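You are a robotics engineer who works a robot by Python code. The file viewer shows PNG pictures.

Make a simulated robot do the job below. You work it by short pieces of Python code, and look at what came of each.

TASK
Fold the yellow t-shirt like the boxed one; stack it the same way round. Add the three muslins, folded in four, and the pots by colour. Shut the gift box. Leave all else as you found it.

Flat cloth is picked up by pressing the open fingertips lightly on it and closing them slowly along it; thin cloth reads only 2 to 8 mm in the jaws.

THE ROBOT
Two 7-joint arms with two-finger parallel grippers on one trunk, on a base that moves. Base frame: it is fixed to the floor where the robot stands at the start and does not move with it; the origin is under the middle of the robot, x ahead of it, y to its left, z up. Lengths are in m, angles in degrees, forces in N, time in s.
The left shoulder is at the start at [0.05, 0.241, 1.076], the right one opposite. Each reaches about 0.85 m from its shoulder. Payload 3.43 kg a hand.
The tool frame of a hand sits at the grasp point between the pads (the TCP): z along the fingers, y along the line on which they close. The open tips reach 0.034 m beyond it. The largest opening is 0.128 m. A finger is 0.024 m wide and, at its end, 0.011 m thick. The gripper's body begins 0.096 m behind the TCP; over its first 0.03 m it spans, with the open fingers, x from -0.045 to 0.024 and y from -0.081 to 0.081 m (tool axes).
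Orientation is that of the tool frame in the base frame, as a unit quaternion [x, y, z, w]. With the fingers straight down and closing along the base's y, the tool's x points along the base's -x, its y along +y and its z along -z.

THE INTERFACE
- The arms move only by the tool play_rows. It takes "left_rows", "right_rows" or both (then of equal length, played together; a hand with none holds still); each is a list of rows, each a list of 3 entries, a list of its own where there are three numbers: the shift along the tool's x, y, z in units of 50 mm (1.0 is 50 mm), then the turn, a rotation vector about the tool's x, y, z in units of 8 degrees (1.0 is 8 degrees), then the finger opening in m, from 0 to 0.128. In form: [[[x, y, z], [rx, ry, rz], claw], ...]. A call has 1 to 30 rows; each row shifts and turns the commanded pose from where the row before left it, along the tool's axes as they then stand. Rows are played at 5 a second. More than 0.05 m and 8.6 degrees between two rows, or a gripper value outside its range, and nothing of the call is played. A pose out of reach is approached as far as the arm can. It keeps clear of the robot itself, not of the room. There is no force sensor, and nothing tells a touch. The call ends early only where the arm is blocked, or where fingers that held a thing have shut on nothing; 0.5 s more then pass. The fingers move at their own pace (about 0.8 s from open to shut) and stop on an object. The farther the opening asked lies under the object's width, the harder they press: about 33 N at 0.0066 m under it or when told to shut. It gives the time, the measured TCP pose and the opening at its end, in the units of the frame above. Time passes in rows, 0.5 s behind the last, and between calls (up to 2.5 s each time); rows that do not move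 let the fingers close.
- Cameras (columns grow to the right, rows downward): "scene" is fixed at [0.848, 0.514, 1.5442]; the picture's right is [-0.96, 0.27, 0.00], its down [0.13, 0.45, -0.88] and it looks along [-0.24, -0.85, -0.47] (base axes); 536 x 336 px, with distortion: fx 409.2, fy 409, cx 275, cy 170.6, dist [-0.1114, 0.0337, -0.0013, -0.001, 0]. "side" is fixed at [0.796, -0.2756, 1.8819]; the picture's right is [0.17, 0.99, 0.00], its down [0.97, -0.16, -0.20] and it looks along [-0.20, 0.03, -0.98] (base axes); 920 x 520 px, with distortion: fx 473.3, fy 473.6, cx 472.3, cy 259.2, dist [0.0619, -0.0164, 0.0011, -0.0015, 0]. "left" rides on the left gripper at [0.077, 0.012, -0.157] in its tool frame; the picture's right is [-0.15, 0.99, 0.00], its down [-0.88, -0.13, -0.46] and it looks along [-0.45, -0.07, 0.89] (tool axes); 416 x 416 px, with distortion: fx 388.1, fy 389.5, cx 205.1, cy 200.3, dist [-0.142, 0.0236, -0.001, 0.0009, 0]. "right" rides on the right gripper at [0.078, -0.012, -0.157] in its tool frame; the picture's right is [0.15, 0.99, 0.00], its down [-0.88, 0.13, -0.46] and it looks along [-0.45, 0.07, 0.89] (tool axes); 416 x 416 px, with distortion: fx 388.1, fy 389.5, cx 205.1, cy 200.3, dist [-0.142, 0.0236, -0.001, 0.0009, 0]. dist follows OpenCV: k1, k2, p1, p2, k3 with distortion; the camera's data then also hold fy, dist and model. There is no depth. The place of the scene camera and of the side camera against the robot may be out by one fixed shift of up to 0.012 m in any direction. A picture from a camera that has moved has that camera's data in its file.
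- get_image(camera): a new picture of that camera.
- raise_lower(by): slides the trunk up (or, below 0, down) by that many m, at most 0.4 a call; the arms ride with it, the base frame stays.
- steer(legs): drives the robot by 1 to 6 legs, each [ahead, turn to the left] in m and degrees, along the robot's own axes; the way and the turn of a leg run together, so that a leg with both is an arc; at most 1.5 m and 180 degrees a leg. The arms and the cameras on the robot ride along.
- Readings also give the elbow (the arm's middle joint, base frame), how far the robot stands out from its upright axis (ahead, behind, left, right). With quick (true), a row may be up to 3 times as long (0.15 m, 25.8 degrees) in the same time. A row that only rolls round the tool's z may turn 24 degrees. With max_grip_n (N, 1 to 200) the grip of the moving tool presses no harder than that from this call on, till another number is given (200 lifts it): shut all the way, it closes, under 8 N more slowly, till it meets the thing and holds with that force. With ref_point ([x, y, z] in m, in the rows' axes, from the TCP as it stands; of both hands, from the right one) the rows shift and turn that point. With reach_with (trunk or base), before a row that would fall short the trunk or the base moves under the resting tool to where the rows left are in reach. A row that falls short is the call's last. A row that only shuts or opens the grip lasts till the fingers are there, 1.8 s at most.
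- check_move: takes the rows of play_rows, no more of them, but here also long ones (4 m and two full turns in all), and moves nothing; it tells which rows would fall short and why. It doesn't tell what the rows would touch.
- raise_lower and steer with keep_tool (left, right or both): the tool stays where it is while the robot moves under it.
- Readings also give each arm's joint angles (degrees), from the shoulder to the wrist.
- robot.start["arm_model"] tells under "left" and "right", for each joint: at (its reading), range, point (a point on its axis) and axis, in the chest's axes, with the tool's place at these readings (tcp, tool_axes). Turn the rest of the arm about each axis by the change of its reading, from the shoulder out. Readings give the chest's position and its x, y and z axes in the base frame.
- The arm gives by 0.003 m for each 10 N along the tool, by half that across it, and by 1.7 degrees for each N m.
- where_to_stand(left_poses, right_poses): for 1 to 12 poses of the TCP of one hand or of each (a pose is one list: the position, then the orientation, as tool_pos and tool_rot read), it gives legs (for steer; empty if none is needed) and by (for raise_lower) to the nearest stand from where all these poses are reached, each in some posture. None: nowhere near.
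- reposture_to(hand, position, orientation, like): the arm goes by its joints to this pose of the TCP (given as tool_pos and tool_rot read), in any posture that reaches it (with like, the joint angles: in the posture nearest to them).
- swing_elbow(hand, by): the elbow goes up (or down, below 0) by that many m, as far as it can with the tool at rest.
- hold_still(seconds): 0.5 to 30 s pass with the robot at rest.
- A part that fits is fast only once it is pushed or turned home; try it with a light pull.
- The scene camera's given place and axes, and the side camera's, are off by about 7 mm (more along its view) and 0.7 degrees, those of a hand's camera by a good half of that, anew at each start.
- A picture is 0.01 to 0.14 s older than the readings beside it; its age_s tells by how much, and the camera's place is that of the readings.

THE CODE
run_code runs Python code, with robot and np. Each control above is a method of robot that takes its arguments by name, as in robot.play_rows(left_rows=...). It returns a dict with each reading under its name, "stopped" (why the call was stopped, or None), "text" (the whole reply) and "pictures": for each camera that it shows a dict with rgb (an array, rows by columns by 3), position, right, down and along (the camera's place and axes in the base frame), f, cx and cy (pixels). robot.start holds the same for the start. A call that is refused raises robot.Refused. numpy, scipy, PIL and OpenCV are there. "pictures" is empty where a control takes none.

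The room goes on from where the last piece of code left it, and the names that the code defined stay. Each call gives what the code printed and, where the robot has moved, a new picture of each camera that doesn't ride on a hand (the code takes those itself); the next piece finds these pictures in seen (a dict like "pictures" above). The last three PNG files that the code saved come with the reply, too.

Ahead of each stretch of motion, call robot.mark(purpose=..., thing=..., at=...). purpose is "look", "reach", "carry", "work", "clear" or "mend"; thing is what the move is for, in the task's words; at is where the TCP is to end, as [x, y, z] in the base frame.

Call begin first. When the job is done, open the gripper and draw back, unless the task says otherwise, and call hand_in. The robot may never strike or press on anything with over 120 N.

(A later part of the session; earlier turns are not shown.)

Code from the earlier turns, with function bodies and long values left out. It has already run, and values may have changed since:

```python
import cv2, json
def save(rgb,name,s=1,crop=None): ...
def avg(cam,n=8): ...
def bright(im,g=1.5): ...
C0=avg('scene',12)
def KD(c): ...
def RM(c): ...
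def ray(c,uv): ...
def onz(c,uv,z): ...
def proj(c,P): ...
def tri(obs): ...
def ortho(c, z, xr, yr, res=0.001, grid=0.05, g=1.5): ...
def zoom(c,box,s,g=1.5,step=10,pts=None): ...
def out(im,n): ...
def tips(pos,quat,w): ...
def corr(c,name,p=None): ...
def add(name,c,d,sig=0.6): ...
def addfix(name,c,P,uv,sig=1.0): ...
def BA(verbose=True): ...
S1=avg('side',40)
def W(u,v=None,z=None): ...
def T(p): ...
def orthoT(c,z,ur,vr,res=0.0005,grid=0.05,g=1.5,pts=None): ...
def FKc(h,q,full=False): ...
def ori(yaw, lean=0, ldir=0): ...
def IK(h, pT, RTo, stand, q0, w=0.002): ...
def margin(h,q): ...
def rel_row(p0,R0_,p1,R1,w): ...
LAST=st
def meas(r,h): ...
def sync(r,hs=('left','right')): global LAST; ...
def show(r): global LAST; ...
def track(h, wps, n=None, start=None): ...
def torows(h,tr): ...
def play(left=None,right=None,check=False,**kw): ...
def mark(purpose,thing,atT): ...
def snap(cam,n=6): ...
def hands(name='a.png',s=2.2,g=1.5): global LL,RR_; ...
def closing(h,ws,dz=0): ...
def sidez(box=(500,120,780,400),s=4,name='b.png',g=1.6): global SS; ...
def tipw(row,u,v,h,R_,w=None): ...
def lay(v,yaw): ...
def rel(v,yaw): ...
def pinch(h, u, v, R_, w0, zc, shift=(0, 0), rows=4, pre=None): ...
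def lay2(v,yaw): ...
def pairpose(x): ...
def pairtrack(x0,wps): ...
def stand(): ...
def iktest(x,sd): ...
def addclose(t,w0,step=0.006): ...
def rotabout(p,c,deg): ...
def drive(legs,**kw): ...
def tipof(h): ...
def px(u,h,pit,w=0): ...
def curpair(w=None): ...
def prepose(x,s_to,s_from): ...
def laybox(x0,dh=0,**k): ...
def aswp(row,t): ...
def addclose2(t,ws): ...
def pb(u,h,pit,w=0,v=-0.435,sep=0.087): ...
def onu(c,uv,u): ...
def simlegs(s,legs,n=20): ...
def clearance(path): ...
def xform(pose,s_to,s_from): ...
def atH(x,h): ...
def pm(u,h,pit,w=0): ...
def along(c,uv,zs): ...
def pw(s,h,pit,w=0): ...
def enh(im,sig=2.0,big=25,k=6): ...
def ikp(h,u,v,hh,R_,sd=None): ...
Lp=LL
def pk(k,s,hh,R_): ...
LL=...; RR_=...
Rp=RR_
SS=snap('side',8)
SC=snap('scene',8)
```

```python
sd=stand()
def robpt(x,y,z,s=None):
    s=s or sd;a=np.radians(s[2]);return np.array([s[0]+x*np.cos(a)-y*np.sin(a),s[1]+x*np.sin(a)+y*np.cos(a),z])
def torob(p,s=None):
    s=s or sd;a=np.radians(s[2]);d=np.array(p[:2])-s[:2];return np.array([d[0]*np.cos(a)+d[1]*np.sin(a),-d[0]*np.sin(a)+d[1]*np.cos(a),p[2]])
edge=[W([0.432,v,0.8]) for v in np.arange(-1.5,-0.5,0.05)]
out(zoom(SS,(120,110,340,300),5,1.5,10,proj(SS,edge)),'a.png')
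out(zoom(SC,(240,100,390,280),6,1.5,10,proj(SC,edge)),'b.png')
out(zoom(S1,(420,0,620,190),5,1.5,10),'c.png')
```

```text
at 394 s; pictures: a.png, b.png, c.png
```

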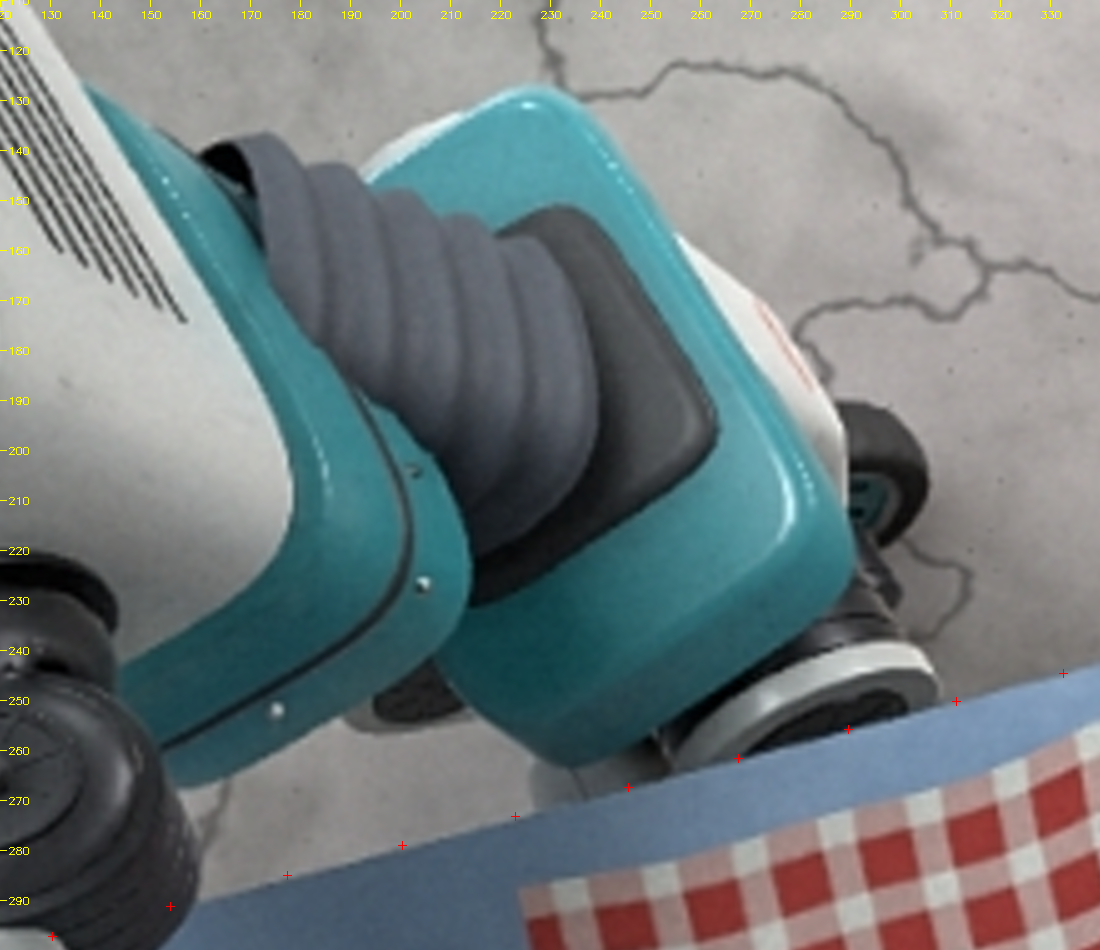

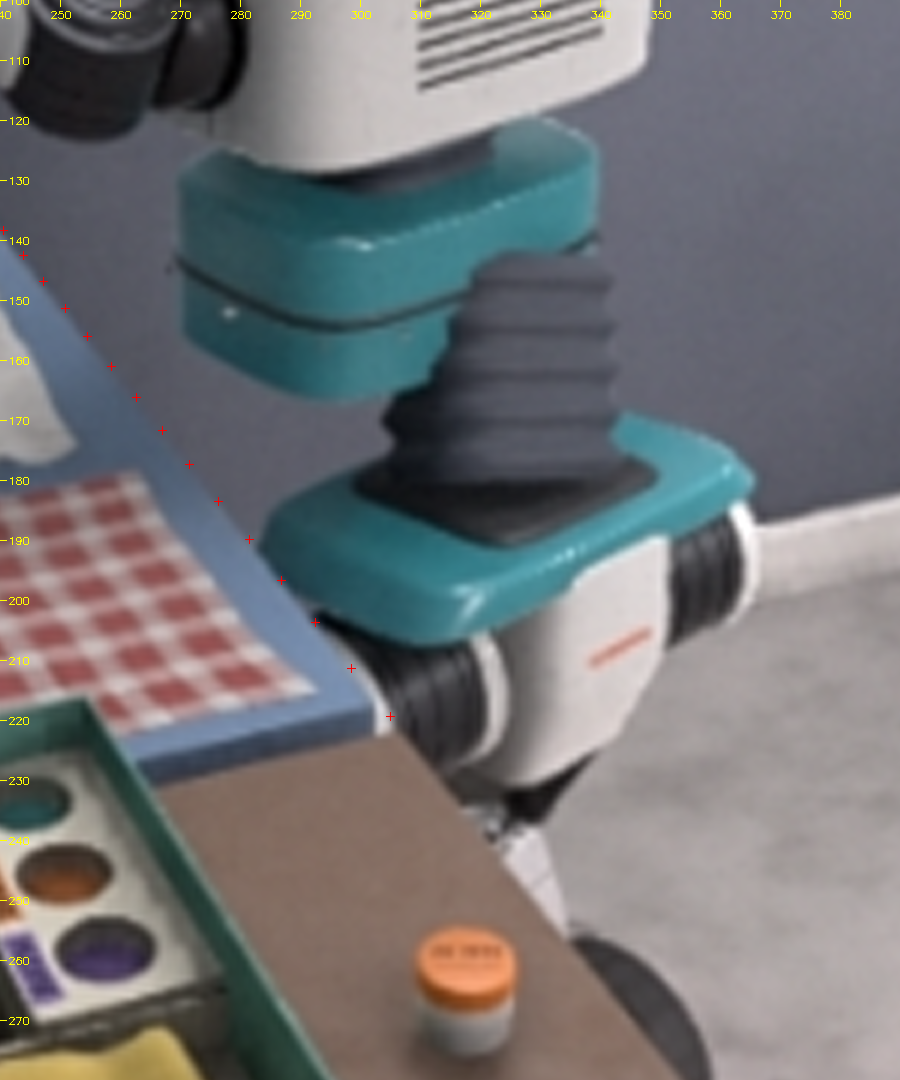

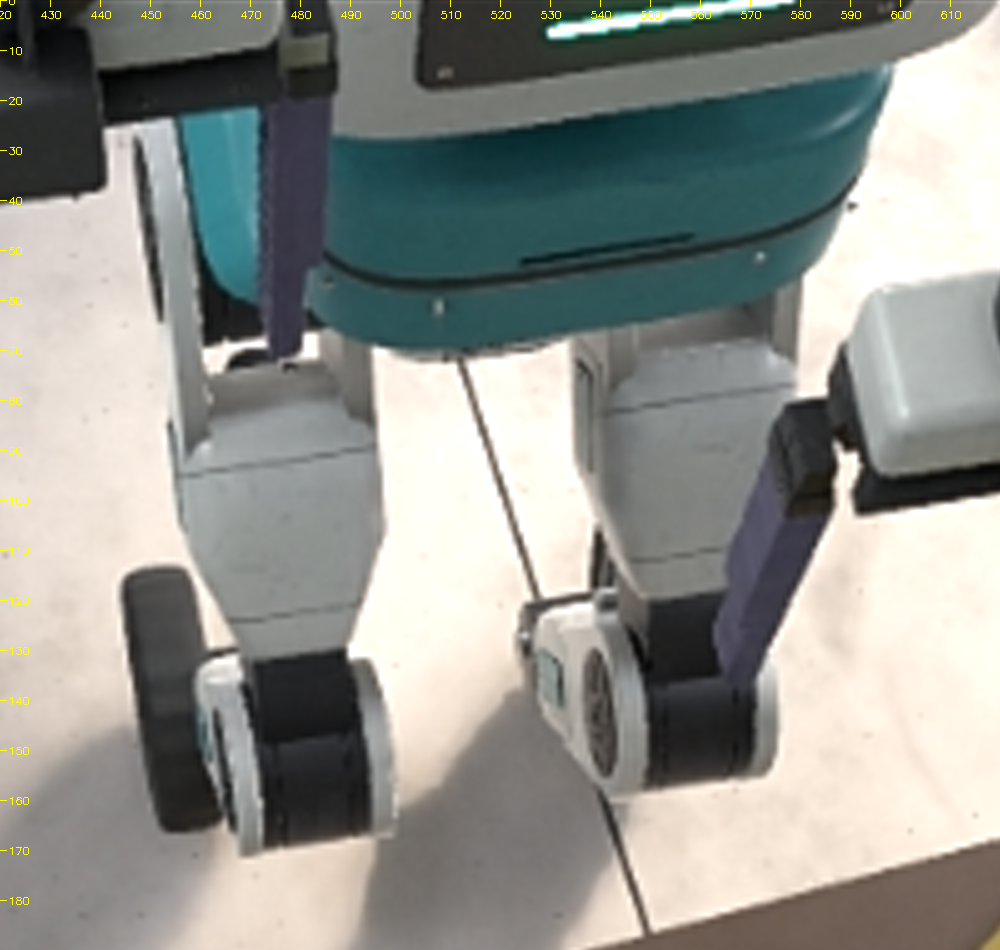

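```python
for nm,a,b in [('belly screw',(175.4,252),(278.2,152)),('belly seam back corner',(200,222),(296,154.5)),('pelvis corner hl',(278,212),(318,200)),('red mark',(276.5,178),(343,208)),('pelvis front-left',(232,262),(284,192)),('belly front-left',(156,266),(271,155))]:
    p,e=tri([(SS,a),(SC,b)]);p=T(p);print(nm,p.round(3),torob(p).round(3),e)
# hip ring centre on rays
for z in (0.5,0.55,0.6,0.65):
    p=T(onz(SS,(282,254),z));print(z,p.round(3),torob(p).round(3))
```

```text
belly screw [ 0.383 -0.903  0.875] [0.035 0.142 0.875] [array([0., 0.]), array([ 0., -0.])]
belly seam back corner [ 0.336 -0.839  0.884] [-0.04   0.117  0.884] [array([0. , 0.4]), array([ 0.2, -0.1])]
pelvis corner hl [ 0.296 -0.724  0.739] [-0.162  0.115  0.739] [array([-0. , -0.3]), array([-0.2,  0.1])]
red mark [ 0.177 -0.732  0.67 ] [-0.193 -0.001  0.67 ] [array([0. , 0.6]), array([ 0.4, -0.1])]
pelvis front-left [ 0.38  -0.862  0.715] [-0.005  0.151  0.715] [array([ 0. , -1.7]), array([-1.1,  0.2])]
belly front-left [ 0.388 -0.969  0.833] [0.099 0.126 0.833] [array([-0. ,  0.1]), array([ 0.1, -0. ])]
0.5 [ 0.329 -0.814  0.5  ] [-0.067  0.118  0.5  ]
0.55 [ 0.345 -0.797  0.55 ] [-0.078  0.138  0.55 ]
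0.6 [ 0.36  -0.781  0.6  ] [-0.088  0.158  0.6  ]
0.65 [ 0.376 -0.765  0.65 ] [-0.099  0.178  0.65 ]
at 394 s; pictures: none, as the robot has not moved
```

```python
out(zoom(Lp,(215,80,330,185),11,1.9,10),'a.png')
out(zoom(Rp,(75,0,240,155),7.5,1.3,10),'b.png')
```

```text
at 394 s; pictures: a.png, b.png
```

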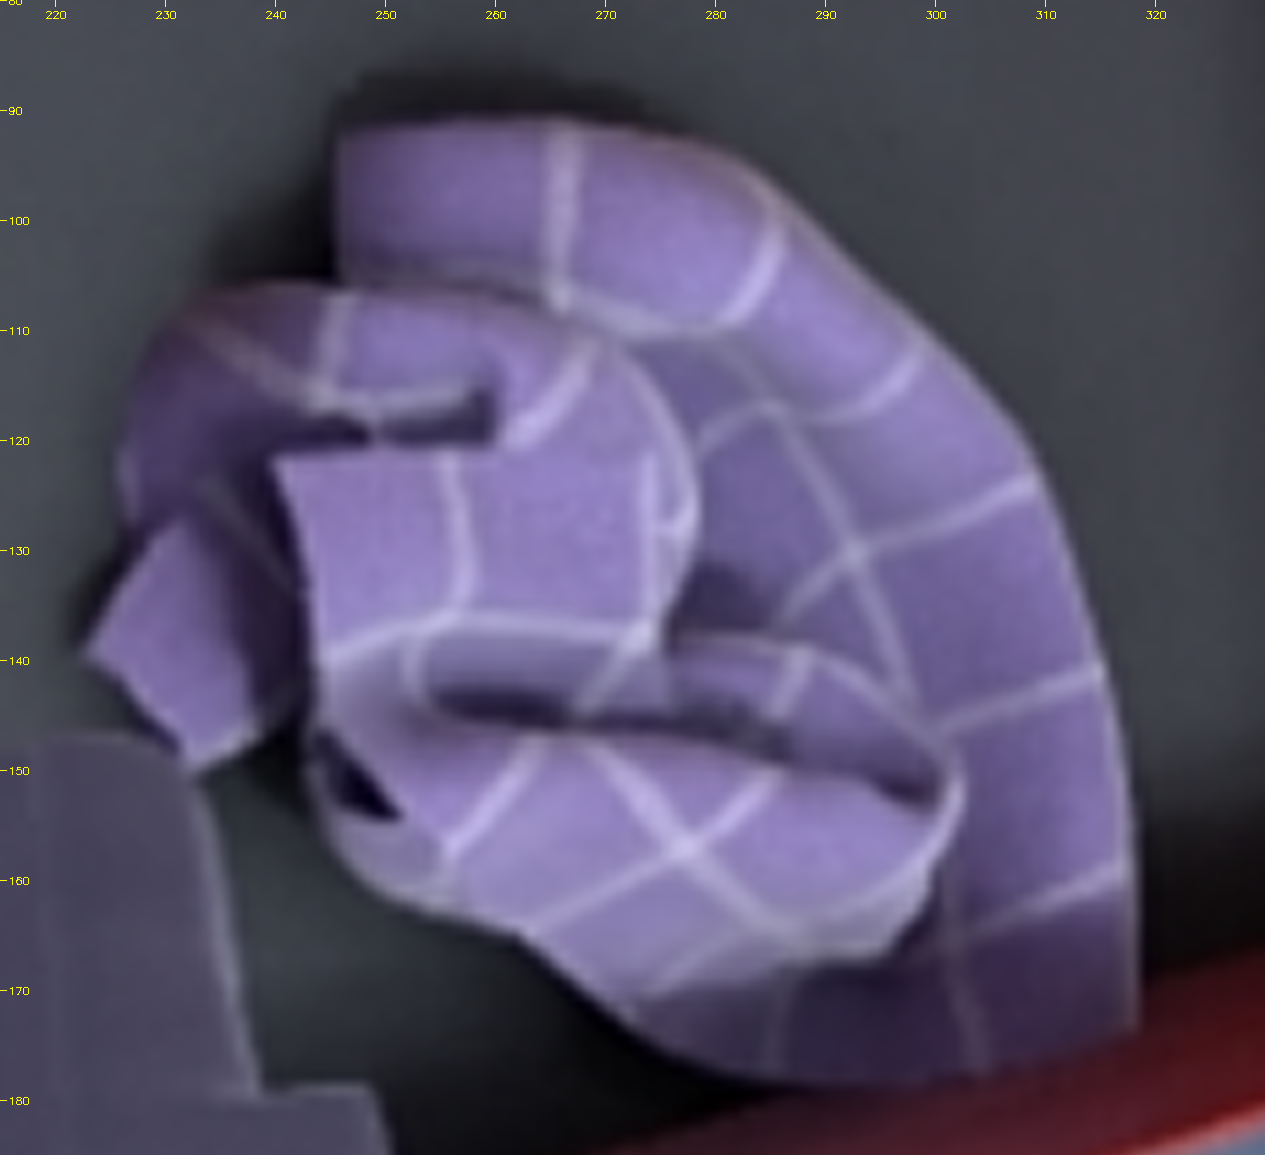

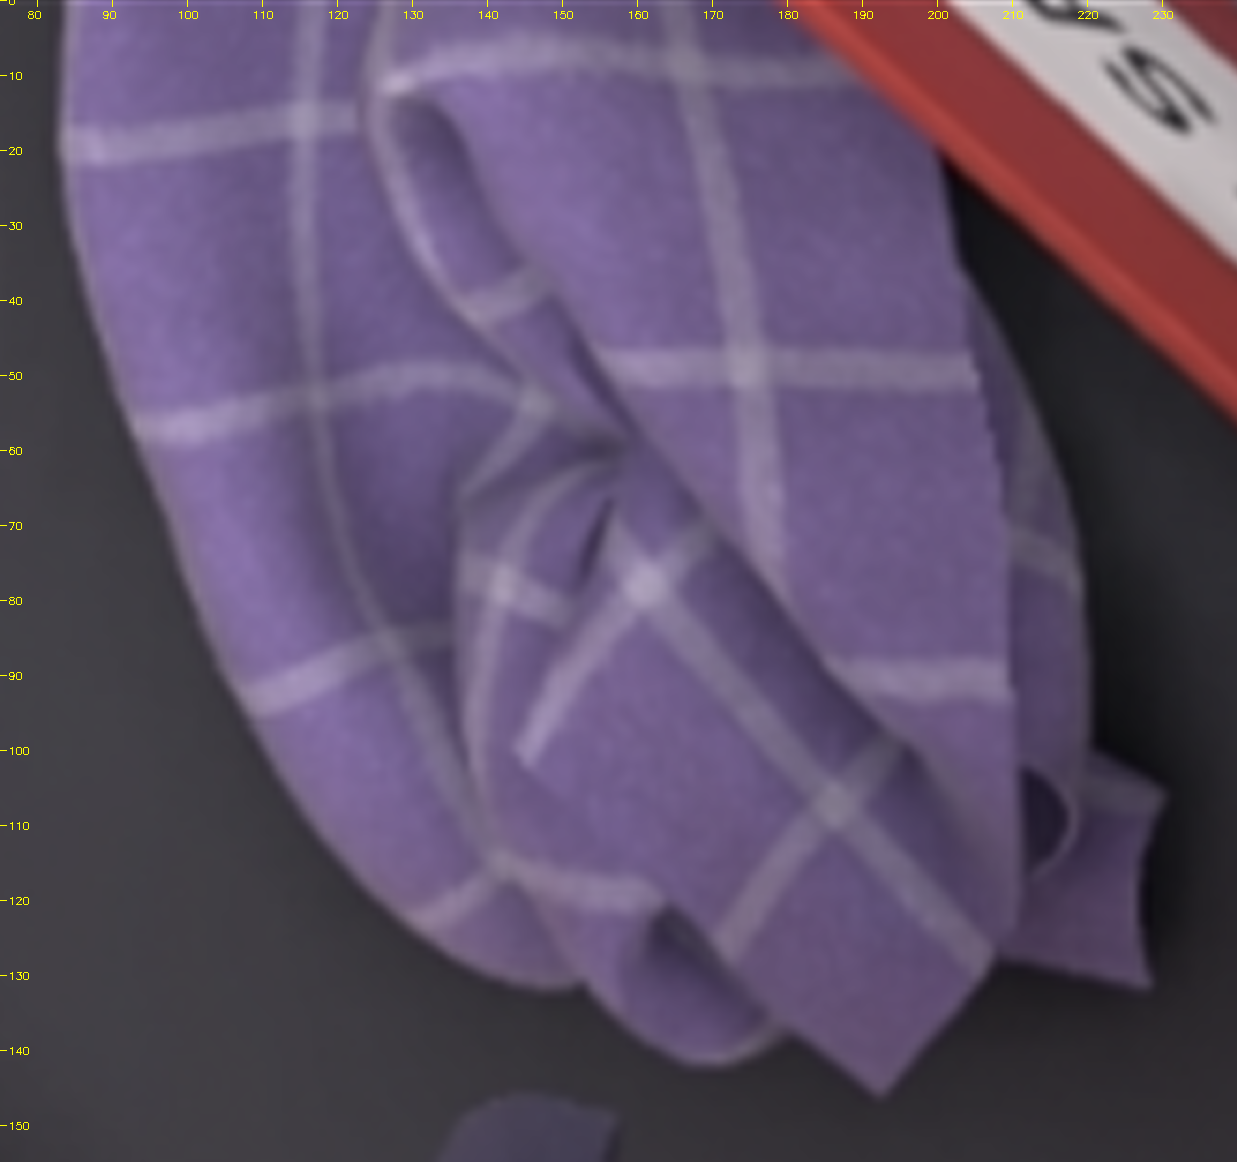

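```python
p,e=tri([(Lp,(318.5,174)),(SC,(187,120.5))]);print('C4?',T(p).round(3),e)
for z in (0.81,0.82,0.83,0.84): print(z,T(onz(Lp,(318.5,174),z)).round(3),T(onz(Lp,(304,178),z)).round(3),T(onz(Lp,(318,158),z)).round(3))
for nm,a,b in [('C1',(240,121),(192,146)),('x1',(256.5,136),(186,107)),('e1v',(245,140),(207,127)),('e1u',(255,121),(171,127)),('x2',(273.5,137),(161,78)),('top x',(277,157),(174,50)),('edge3',(256,158),(209,92)),('edge4',(262,165),(205,50)),('outer4',(309,124),(83,20)),('outer x',(292.5,130),(116,17))]:
    p,e=tri([(Lp,a),(Rp,b)]);print(nm,T(p).round(3),e)
for legs in ([[0,27]],[[0.05,30]],[[0.08,30]],[[0.05,36]]):
    s=simlegs(stand(),legs)[-1];sd_=(s[0],s[1],s[2],1.137);print(legs,np.round(sd_,3))
    for ln in (0,10,18):
        ikp('left',0.725,-1.378,0.026,ori(0,ln,115),sd_);ikp('right',0.665,-1.50,0.006,ori(180,ln,140),sd_)
```

```text
C4? [ 0.624 -1.55   0.81 ] [array([-0. , -0.1]), array([ 0., -0.])]
0.81 [ 0.623 -1.55   0.81 ] [ 0.624 -1.512  0.81 ] [ 0.652 -1.552  0.81 ]
0.82 [ 0.626 -1.539  0.82 ] [ 0.627 -1.501  0.82 ] [ 0.654 -1.54   0.82 ]
0.83 [ 0.629 -1.527  0.83 ] [ 0.63 -1.49  0.83] [ 0.657 -1.529  0.83 ]
0.84 [ 0.632 -1.516  0.84 ] [ 0.633 -1.48   0.84 ] [ 0.659 -1.517  0.84 ]
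C1 [ 0.74  -1.365  0.836] [array([ 0.1, -0.1]), array([ 0.3, -0. ])]
x1 [ 0.714 -1.392  0.835] [array([-0.3,  0.3]), array([-0.6,  0.1])]
e1v [ 0.712 -1.366  0.839] [array([-0.2,  0.3]), array([-0.6,  0.1])]
e1u [ 0.737 -1.39   0.839] [array([ 0.4, -0.4]), array([ 0.8, -0.1])]
x2 [ 0.708 -1.423  0.837] [array([-0.2,  0.1]), array([-0.3,  0.1])]
top x [ 0.678 -1.426  0.839] [array([ 0.4, -0.4]), array([ 1.1, -0.2])]
edge3 [ 0.684 -1.383  0.84 ] [array([ 0.3, -0.3]), array([ 0.8, -0.1])]
edge4 [ 0.668 -1.409  0.822] [array([ 0.3, -0.3]), array([ 0.8, -0.1])]
outer4 [ 0.717 -1.51   0.834] [array([ 0.7, -0.5]), array([ 1.6, -0.2])]
outer x [ 0.709 -1.496  0.808] [array([ 0.1, -0.1]), array([ 0.3, -0. ])]
[[0, 27]] [  0.238  -0.914 -44.7     1.137]
   left (0.725, -1.378, 0.026) [  86.  -16.  -91.    8.   89.  -81. -111.] 0.0329 m 6 [ 0.58 -1.06  1.12]
   right (0.665, -1.5, 0.006) [ 85.  -7. -92.   8.  90. -78. -30.] 0.043 m 6 [ 0.36 -1.29  1.11]
   left (0.725, -1.378, 0.026) [  85.  -15.  -90.    9.   87.  -75. -110.] 0.0041 m 7 [ 0.58 -1.06  1.11]
   right (0.665, -1.5, 0.006) [ 84.  -7. -89.   8.  85. -72. -29.] 0.0146 m 6 [ 0.36 -1.29  1.1 ]
   left (0.725, -1.378, 0.026) [ 86.   1. -93.  43.  82. -68. -91.] 0.0 m 24 [ 0.65 -1.01  1.11]
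   right (0.665, -1.5, 0.006) [ 83.   4. -91.  31.  80. -67. -16.] 0.0 m 27 [ 0.32 -1.34  1.1 ]
[[0.05, 30]] [  0.265  -0.956 -41.7     1.137]
   left (0.725, -1.378, 0.026) [  86.  -19.  -91.    8.   89.  -85. -110.] 0.0104 m 4 [ 0.59 -1.09  1.12]
   right (0.665, -1.5, 0.006) [ 84.  -5. -90.   8.  89. -83. -28.] 0.0067 m 6 [ 0.4  -1.34  1.11]
   left (0.725, -1.378, 0.026) [ 87.  -2. -94.  43.  87. -76. -92.] 0.0 m 21 [ 0.67 -1.04  1.12]
   right (0.665, -1.5, 0.006) [ 85.  13. -94.  46.  85. -74.  -7.] 0.0 m 36 [ 0.34 -1.41  1.11]
   left (0.725, -1.378, 0.026) [ 87.   6. -95.  61.  80. -68. -81.] 0.0 m 29 [ 0.7  -1.    1.12]
   right (0.665, -1.5, 0.006) [ 83.  20. -93.  63.  74. -69.   4.] 0.0 m 43 [ 0.3  -1.43  1.1 ]
[[0.08, 30]] [  0.281  -0.98  -41.7     1.137]
   left (0.725, -1.378, 0.026) [ 87.  -9. -95.  31.  93. -85. -99.] 0.0001 m 14 [ 0.66 -1.09  1.12]
   right (0.665, -1.5, 0.006) [ 86.   6. -96.  34.  93. -83. -14.] 0.0 m 29 [ 0.38 -1.41  1.11]
   left (0.725, -1.378, 0.026) [ 88.   4. -96.  58.  87. -75. -84.] 0.0 m 27 [ 0.71 -1.04  1.13]
   right (0.665, -1.5, 0.006) [ 86.  18. -95.  59.  83. -75.   1.] 0.0 m 40 [ 0.33 -1.45  1.11]
   left (0.725, -1.378, 0.026) [ 88.  11. -97.  72.  78. -69. -74.] 0.0 m 34 [ 0.74 -1.01  1.12]
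   right (0.665, -1.5, 0.006) [ 84.  24. -94.  73.  72. -71.  11.] 0.0 m 44 [ 0.3  -1.47  1.1 ]
[[0.05, 36]] [  0.267  -0.954 -35.7     1.137]
   left (0.725, -1.378, 0.026) [  86.  -23.  -90.   12.   87.  -83. -109.] 0.0266 m 0 [ 0.59 -1.06  1.12]
   right (0.665, -1.5, 0.006) [ 86.  13. -96.  33.  93. -83. -16.] 0.0 m 31 [ 0.38 -1.4   1.11]
   left (0.725, -1.378, 0.026) [  85.  -18.  -91.   22.   86.  -76. -104.] 0.0003 m 5 [ 0.61 -1.05  1.11]
   right (0.665, -1.5, 0.006) [ 86.  26. -95.  59.  84. -74.  -1.] 0.0 m 41 [ 0.33 -1.44  1.11]
   left (0.725, -1.378, 0.026) [ 85.  -5. -93.  49.  80. -69. -88.] 0.0 m 18 [ 0.67 -1.    1.11]
   right (0.665, -1.5, 0.006) [ 83.  32. -93.  73.  73. -70.   9.] 0.0 m 45 [ 0.3  -1.46  1.1 ]
at 394 s; pictures: none, as the robot has not moved
```

```python
p,e=tri([(Lp,(375,166)),(SC,(182.3,103.5))]);print('front right rim',T(p).round(3),e)
p,e=tri([(Rp,(414,222)),(SC,(200,132))]);print('front left rim',T(p).round(3),e)
print('rim via Lp',[T(onz(Lp,q,0.87)).round(3) for q in [(375,166),(300,193),(258,207),(366,20)]])
print('floor via Lp',[T(onz(Lp,q,0.806)).round(3) for q in [(340,150),(331,20),(137,20),(160,160)]])
print('rim via Rp',[T(onz(Rp,q,0.87)).round(3) for q in [(414,222),(184,0),(300,110)]])
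print('floor via Rp',[T(onz(Rp,q,0.806)).round(3) for q in [(221,291),(378,190),(0,103)]])
out(orthoT(Lp,0.81,(0.56,0.86),(-1.66,-1.30),0.0003,0.02,2.2),'a.png')
for q in [(297,133),(313,138)]: pass
p,e=tri([(Lp,(320,245)),(SC,(209.5,112))]);print('bottle1 top',T(p).round(3),e)
p,e=tri([(Lp,(352,221)),(SC,(202.5,106.5))]);print('bottle2 top',T(p).round(3),e)
```

```text
front right rim [ 0.628 -1.623  0.878] [array([0., 0.]), array([-0.,  0.])]
front left rim [ 0.624 -1.211  0.878] [array([ 1.4, -0.6]), array([-0.2, -0. ])]
rim via Lp [array([ 0.625, -1.636,  0.87 ]), array([ 0.622, -1.436,  0.87 ]), array([ 0.622, -1.352,  0.87 ]), array([ 0.877, -1.636,  0.87 ])]
floor via Lp [array([ 0.655, -1.621,  0.806]), array([ 0.891, -1.624,  0.806]), array([ 0.885, -1.244,  0.806]), array([ 0.705, -1.246,  0.806])]
rim via Rp [array([ 0.628, -1.207,  0.87 ]), array([ 0.629, -1.434,  0.87 ]), array([ 0.63 , -1.326,  0.87 ])]
floor via Rp [array([ 0.903, -1.213,  0.806]), array([ 0.657, -1.215,  0.806]), array([ 0.914, -1.585,  0.806])]
bottle1 top [ 0.519 -1.484  0.862] [array([0.4, 0.8]), array([-0.2,  0.2])]
bottle2 top [ 0.537 -1.569  0.865] [array([0.6, 1.2]), array([-0.4,  0.3])]
at 394 s; pictures: a.png
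```

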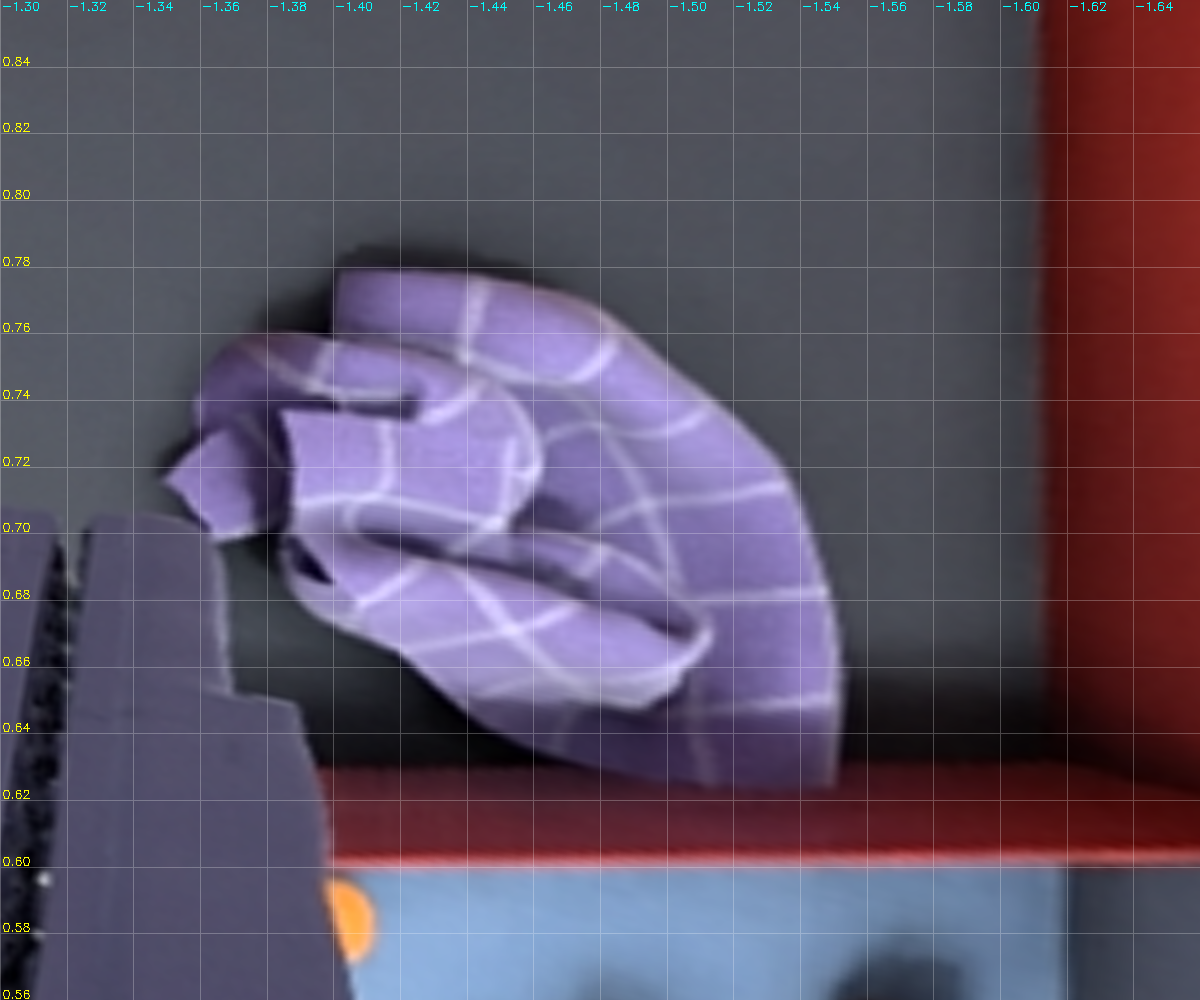

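```python
for nm,a,b in [('rim1',(266,91),(130,123)),('rim2',(286,99),(108,94)),('rim3',(299,112),(93,57)),('rim4',(309,124),(83,20)),('in1',(266,107),(141,115)),('in2',(281,110),(127,86)),('in3',(285,117),(117,52)),('in4',(292.5,130),(116,17)),('C3',(246,92),(153,131)),('midroll',(244,116),(170,135)),('midroll2',(262,119),(161,120))]:
    p,e=tri([(Lp,a),(Rp,b)]);print(nm,T(p).round(3),e)
SC=snap('scene',20)
pts=[W(p) for p in [(0.74,-1.365,0.836),(0.717,-1.349,0.812),(0.778,-1.39,0.83),(0.778,-1.40,0.81),(0.717,-1.51,0.834),(0.629,-1.527,0.83)]]
print(proj(SC,pts).round(1))
out(zoom(SC,(150,110,200,145),22,1.8,5,proj(SC,pts)),'a.png')
```

```text
rim1 [ 0.777 -1.426  0.828] [array([-0.3,  0.2]), array([-0.6,  0.1])]
rim2 [ 0.761 -1.457  0.837] [array([-0.4,  0.3]), array([-0.8,  0.1])]
rim3 [ 0.739 -1.485  0.837] [array([ 0.4, -0.3]), array([ 0.9, -0.1])]
rim4 [ 0.717 -1.51   0.834] [array([ 0.7, -0.5]), array([ 1.6, -0.2])]
in1 [ 0.754 -1.419  0.833] [array([ 0.5, -0.4]), array([ 1. , -0.1])]
in2 [ 0.745 -1.448  0.831] [array([-1.1,  0.9]), array([-2.3,  0.4])]
in3 [ 0.733 -1.477  0.813] [array([ 0.4, -0.3]), array([ 0.8, -0.1])]
in4 [ 0.709 -1.496  0.808] [array([ 0.1, -0.1]), array([ 0.3, -0. ])]
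C3 [ 0.779 -1.405  0.808] [array([ 0.3, -0.2]), array([ 0.5, -0.1])]
midroll [ 0.748 -1.384  0.829] [array([ 2.7, -2.4]), array([ 5.4, -0.7])]
midroll2 [ 0.738 -1.401  0.841] [array([ 0., -0.]), array([ 0.1, -0. ])]
[[168.7 132.3]
 [174.9 137.6]
 [159.8 132.8]
 [160.1 136. ]
 [169.2 121.4]
 [186.4 118.5]]
at 394 s; pictures: a.png
```

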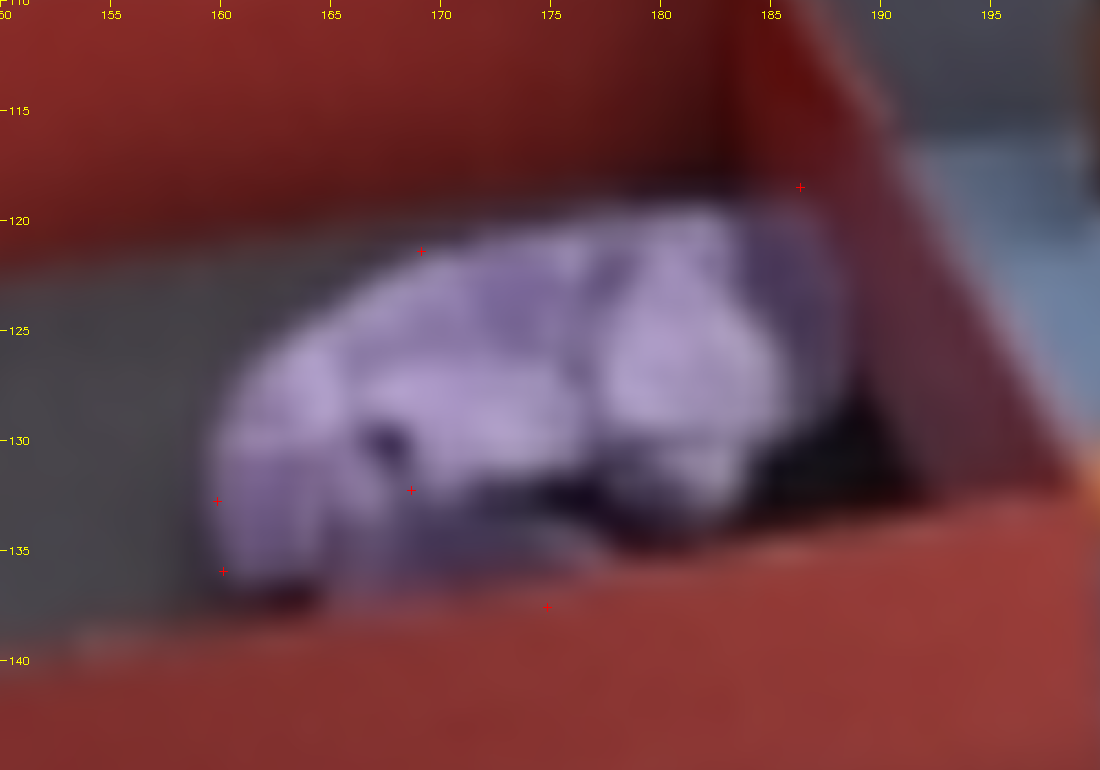

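```python
mark('reach','lilac muslin',(0.63,-1.32,1.04))
r=robot.raise_lower(by=0.06);sync(r);show(r)
r=drive([[0.07,30]])
print(np.round(stand(),3),tipof('left').round(3),tipof('right').round(3))
hands('a.png')
```

```text
t 395.5 stopped the arm was blocked; the commanded pose is now the measured one base [0.3352, -0.8832, -65.5] chest z 1.1331
  left [ 0.37   -1.3779  1.0441] err mm [0. 0. 0.] rot err [0. 0. 0.] w 0.0304 q [116  16 -99  88 110 -75   4]
  right [ 0.1907 -1.4523  1.0626] err mm [0. 0. 0.] rot err [0. 0. 0.] w 0.0497 q [ 120   45 -101   96  107  -89  -67]
t 397.9 stopped stopped in leg 1: the robot was blocked (the scanner: something stands in the base's way); the commanded pose is now the measured one base [0.3354, -0.883, -65.5] chest z 1.1331
  left [ 0.3702 -1.3778  1.0441] err mm [0. 0. 0.] rot err [0. 0. 0.] w 0.0304 q [116  16 -99  88 110 -75   4]
  right [ 0.1908 -1.4522  1.0626] err mm [0. 0. 0.] rot err [0. 0. 0.] w 0.0497 q [ 120   45 -101   96  107  -89  -67]
[  0.238  -0.914 -71.7     1.133] [ 0.365 -1.386  1.011] [ 0.195 -1.457  1.029]
at 398 s; pictures: scene, side, a.png
```

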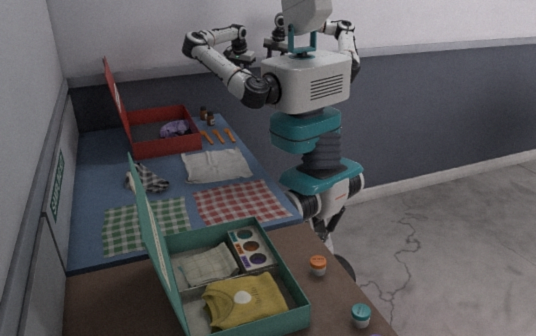

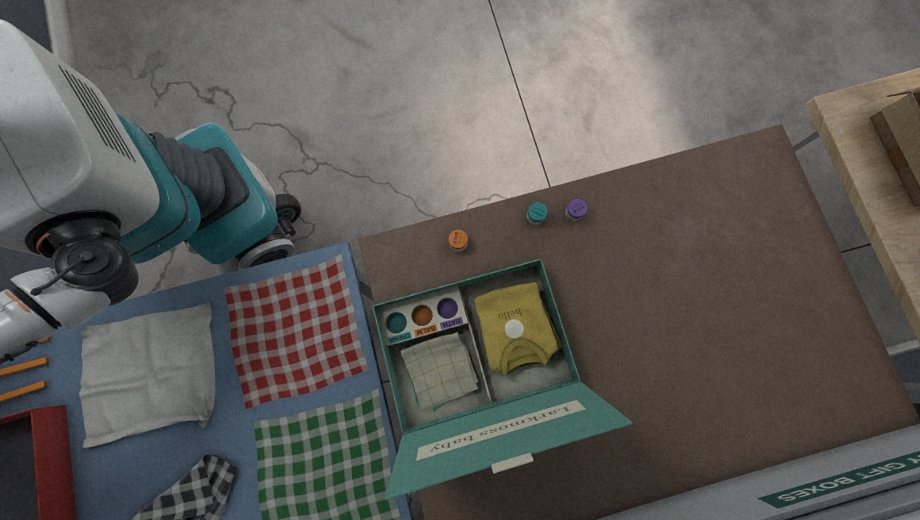

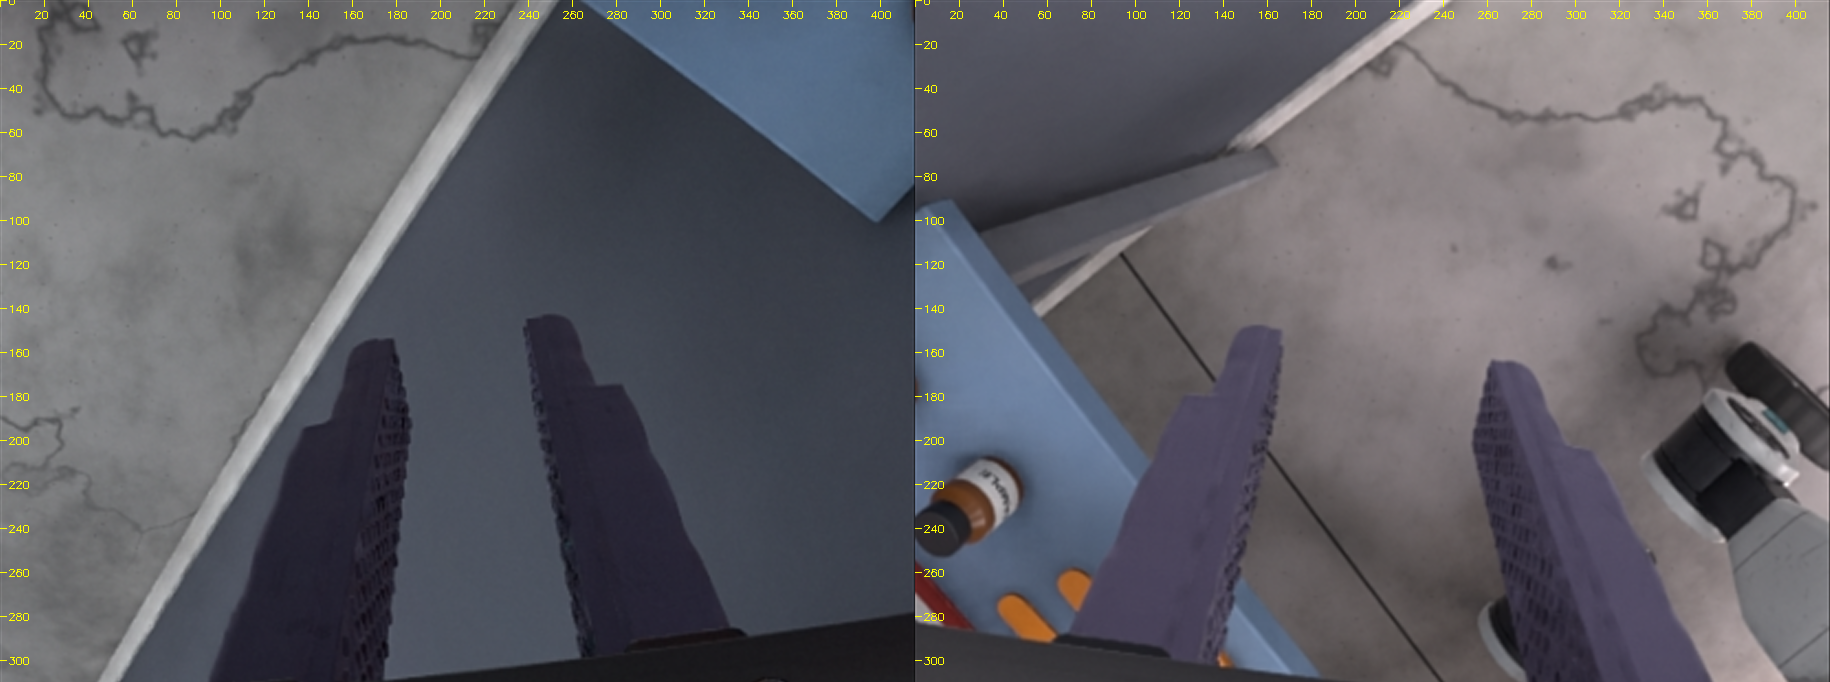

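```python
SS0=SS;SC0=SC
SS=snap('side',8);SC=snap('scene',12)
out(np.hstack([zoom(SS0,(170,190,340,300),5,1.5,10,proj(SS,edge)),zoom(SS,(170,190,340,300),5,1.5,10,proj(SS,edge))]),'a.png')
out(np.hstack([zoom(SC0,(250,140,380,290),6,1.5,10,proj(SC,edge)),zoom(SC,(250,140,380,290),6,1.5,10,proj(SC,edge))]),'b.png')
out(np.hstack([zoom(LL,(0,0,416,416),2.2,1.8,20),zoom(RR_,(0,0,416,416),2.2,1.8,20)]),'c.png')
print(LAST['text'])
```

```text
time_s: 397.9
left_tool_pos: [0.5168, -1.3298, 1.0441]
left_tool_rot: [0.908, 0.396, -0.107, 0.086]
left_gripper_width: 0.0304
left_joint angles: [116.2, 16.2, -98.9, 88.5, 110.1, -74.6, 3.5]
left_elbow: [0.749, -1.05, 1.264]
right_tool_pos: [0.3465, -1.4231, 1.0626]
right_tool_rot: [-0.442, 0.893, -0.085, 0.028]
right_gripper_width: 0.0497
right_joint angles: [119.8, 44.7, -101.0, 96.3, 106.6, -89.1, -67.3]
right_elbow: [0.035, -1.302, 1.246]
trunk travel left (down, up): [-0.304, 0.097]
robot x, y, heading: [0.3354, -0.883, -65.5]
stands out: [0.55, 0.28, 0.37, 0.51]
chest position: [0.3334, -0.8845, 1.1331]
chest axes: [[0.4159, -0.9094, 0.0002], [0.9094, 0.4159, 0.0006], [-0.0007, -0.0001, 1.0]]
stopped in leg 1: the robot was blocked (the scanner: something stands in the base's way); the commanded pose is now the measured one
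at 398 s; pictures: a.png, b.png, c.png
```

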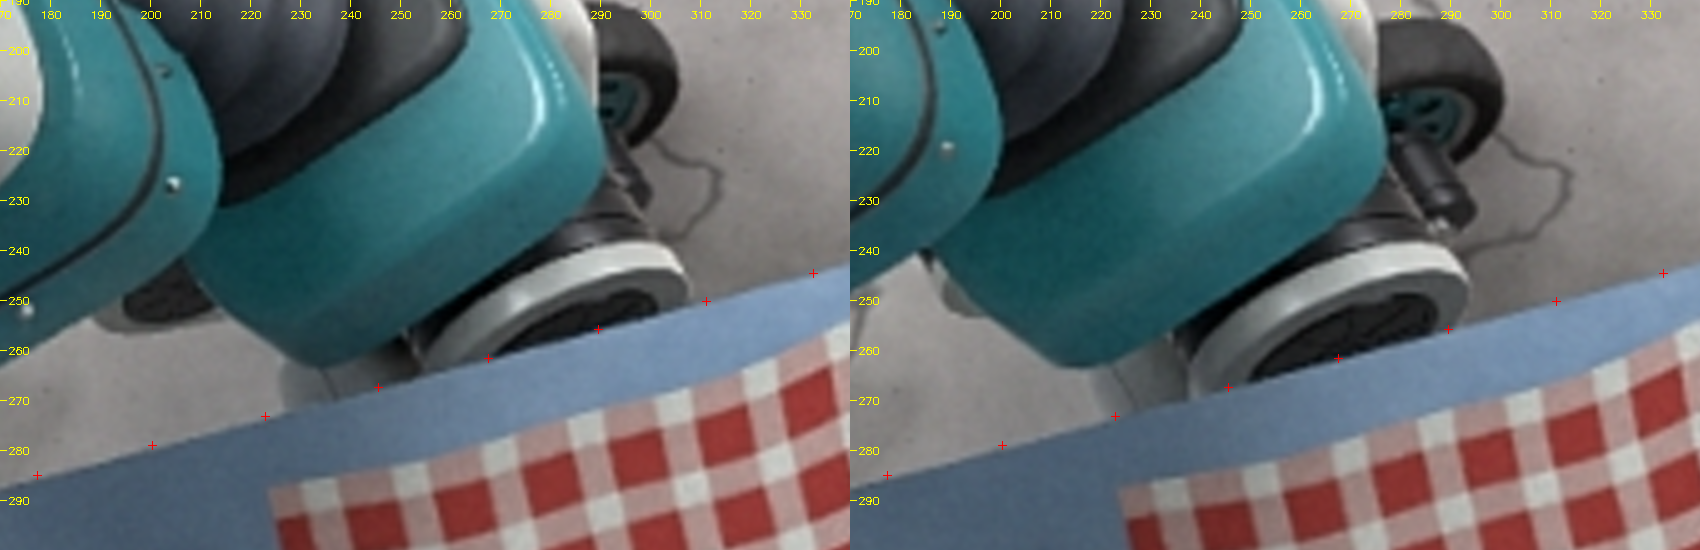

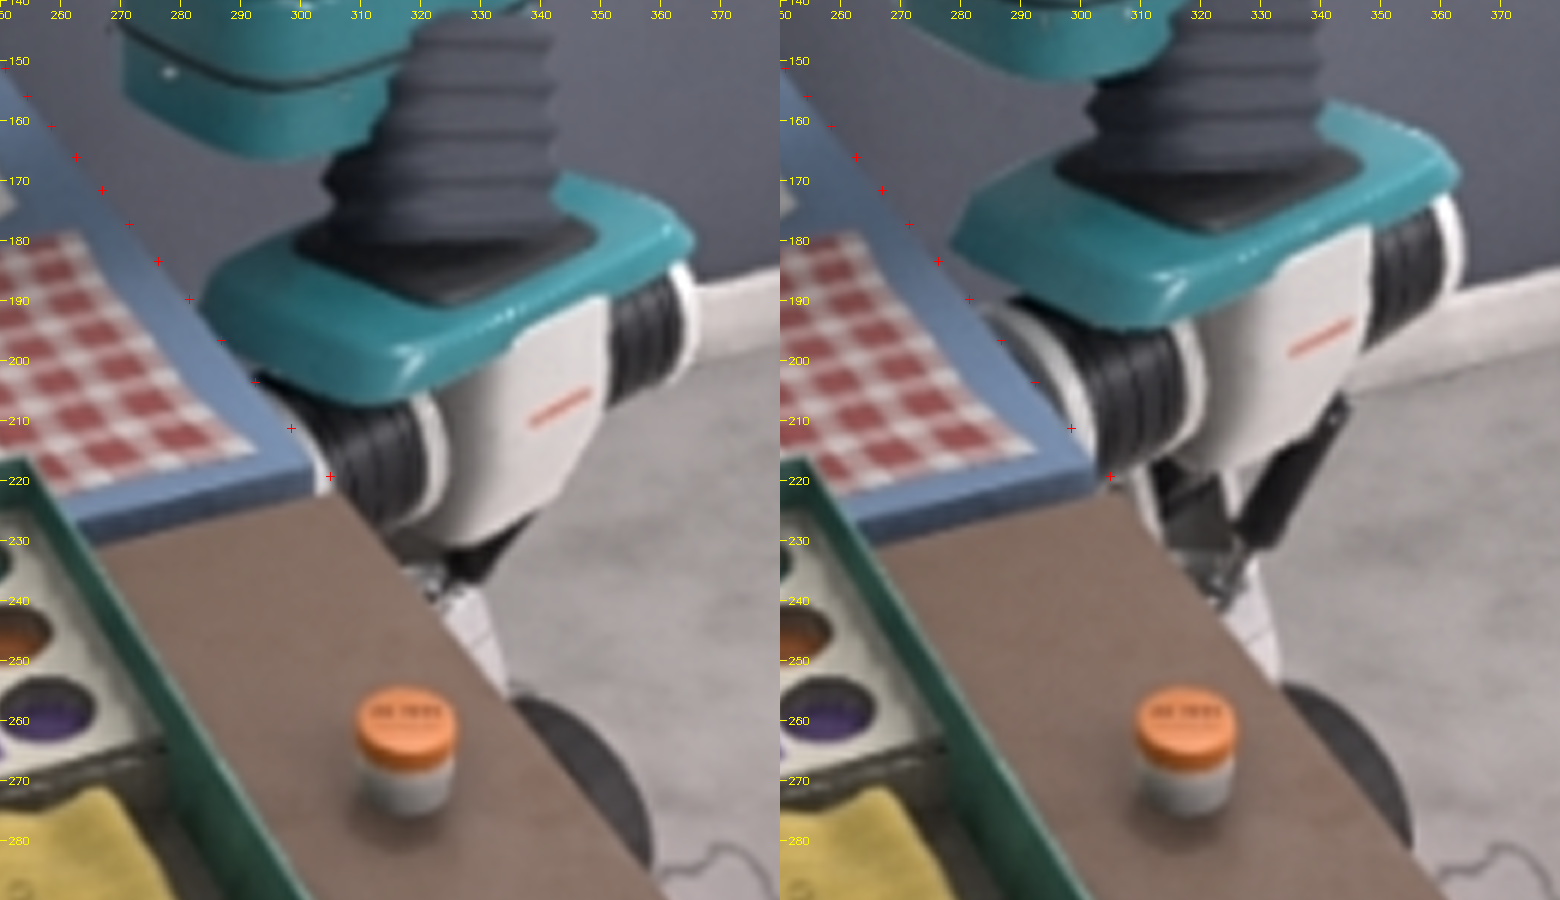

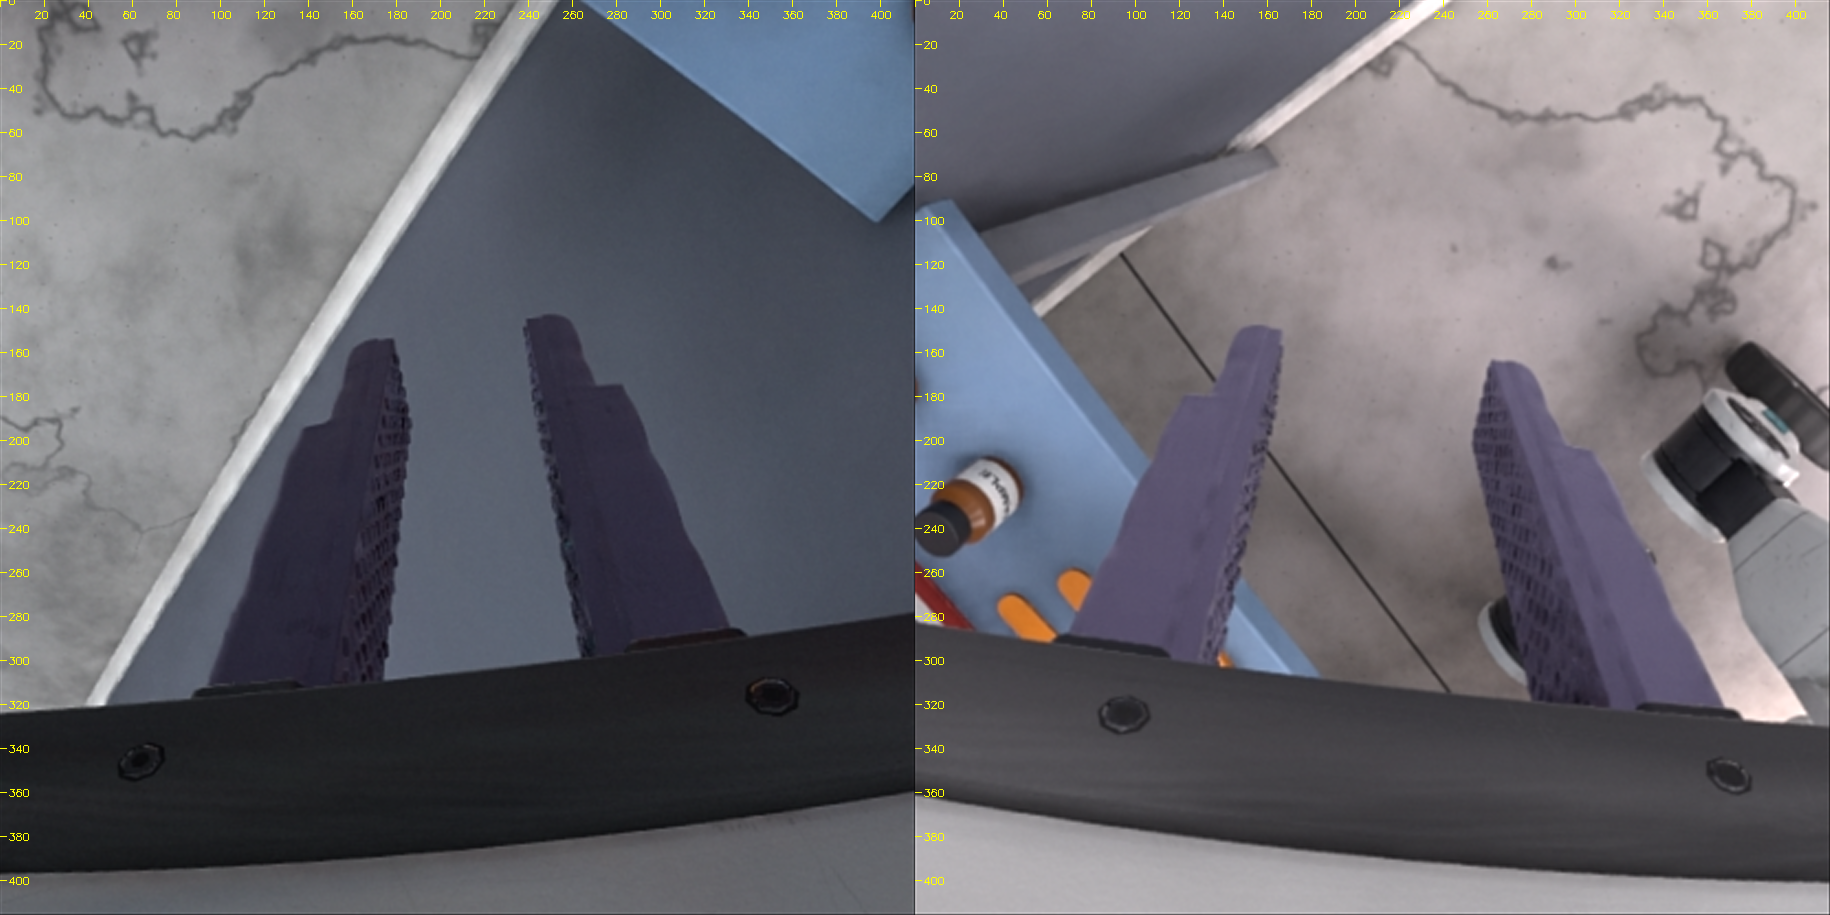

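```python
s0=stand();legs=[[-0.24,12],[0,-31],[0.275,0],[0.1,52]]
path=simlegs(s0,legs);print(path[[20,40,60,80]].round(3),'leg clearance',round(clearance(path),3))
sF=tuple(path[-1])+(1.077,)
print('pinch');ikp('left',0.772,-1.42,0.008,ori(90,14,100),sF);ikp('right',0.66,-1.525,0.008,ori(180,8,150),sF)
ikp('right',0.66,-1.525,0.008,ori(180,3,150),sF)
# travel pose, given at the final stand
def tp(u,v,h,R_,w): t=tipw(0,u,v,h,R_,w);return (t[1],t[2],t[3])
pl=robpt(0.52,0.15,0,sF);pr=robpt(0.50,-0.06,0,sF);print(pl,pr)
trav={'left':tp(pl[0],pl[1],0.19,ori(90,10,100),0.036),'right':tp(pr[0],pr[1],0.19,ori(180,8,150),0.05)}
for h in trav:
    q=IK(h,trav[h][0],trav[h][1],sF,np.array(LAST[h+'_joint angles']),0.001);el=torob(q[2],sF);tc=torob(trav[h][0],sF)
    print(h,q[0].round(0),q[1].round(4),'elbow',el.round(2),'min v elbow',min(robpt(*el,s)[1] for s in path).round(3),'min v tcp',min(robpt(*tc,s)[1] for s in path).round(3),'max u elbow',max(robpt(*el,s)[0] for s in path).round(3))
```

```text
[[  0.139  -0.696 -59.7  ]
 [  0.139  -0.696 -90.7  ]
 [  0.136  -0.971 -90.7  ]
 [  0.177  -1.058 -38.7  ]] leg clearance 0.085
pinch
   left (0.772, -1.42, 0.008) [ 89.   4. -90.  28.  94. -76. -27.] 0.0 m 26 [ 0.61 -1.1   1.07]
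   right (0.66, -1.525, 0.008) [ 90.  -6. -93.  22.  90. -82. -11.] 0.0001 m 17 [ 0.34 -1.43  1.08]
   right (0.66, -1.525, 0.008) [ 90. -12. -91.   8.  90. -85. -18.] 0.0115 m 6 [ 0.35 -1.4   1.08]
[ 0.677  -1.2661  0.    ] [ 0.5301 -1.4175  0.    ]
Traceback (most recent call last):
  File "code128", line 13, in <module>
    print(h,q[0].round(0),q[1].round(4),'elbow',el.round(2),'min v elbow',min(robpt(*el,s)[1] for s in path).round(3),'min v tcp',min(robpt(*tc,s)[1] for s in path).round(3),'max u elbow',max(robpt(*el,s)[0] for s in path).round(3))
                                                                          ~~~^^^^^^^^^^^^^^^^^^^^^^^^^^^^^^^
  File "code128", line 13, in <genexpr>
    print(h,q[0].round(0),q[1].round(4),'elbow',el.round(2),'min v elbow',min(robpt(*el,s)[1] for s in path).round(3),'min v tcp',min(robpt(*tc,s)[1] for s in path).round(3),'max u elbow',max(robpt(*el,s)[0] for s in path).round(3))
                                                                              ~~~~~^^^^^^^
  File "code120", line 4, in robpt
    s=s or sd;a=np.radians(s[2]);return np.array([s[0]+x*np.cos(a)-y*np.sin(a),s[1]+x*np.sin(a)+y*np.cos(a),z])
      ^^^^^^^
ValueError: The truth value of an array with more than one element is ambiguous. Use a.any() or a.all()
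at 398 s; pictures: none, as the robot has not moved
```

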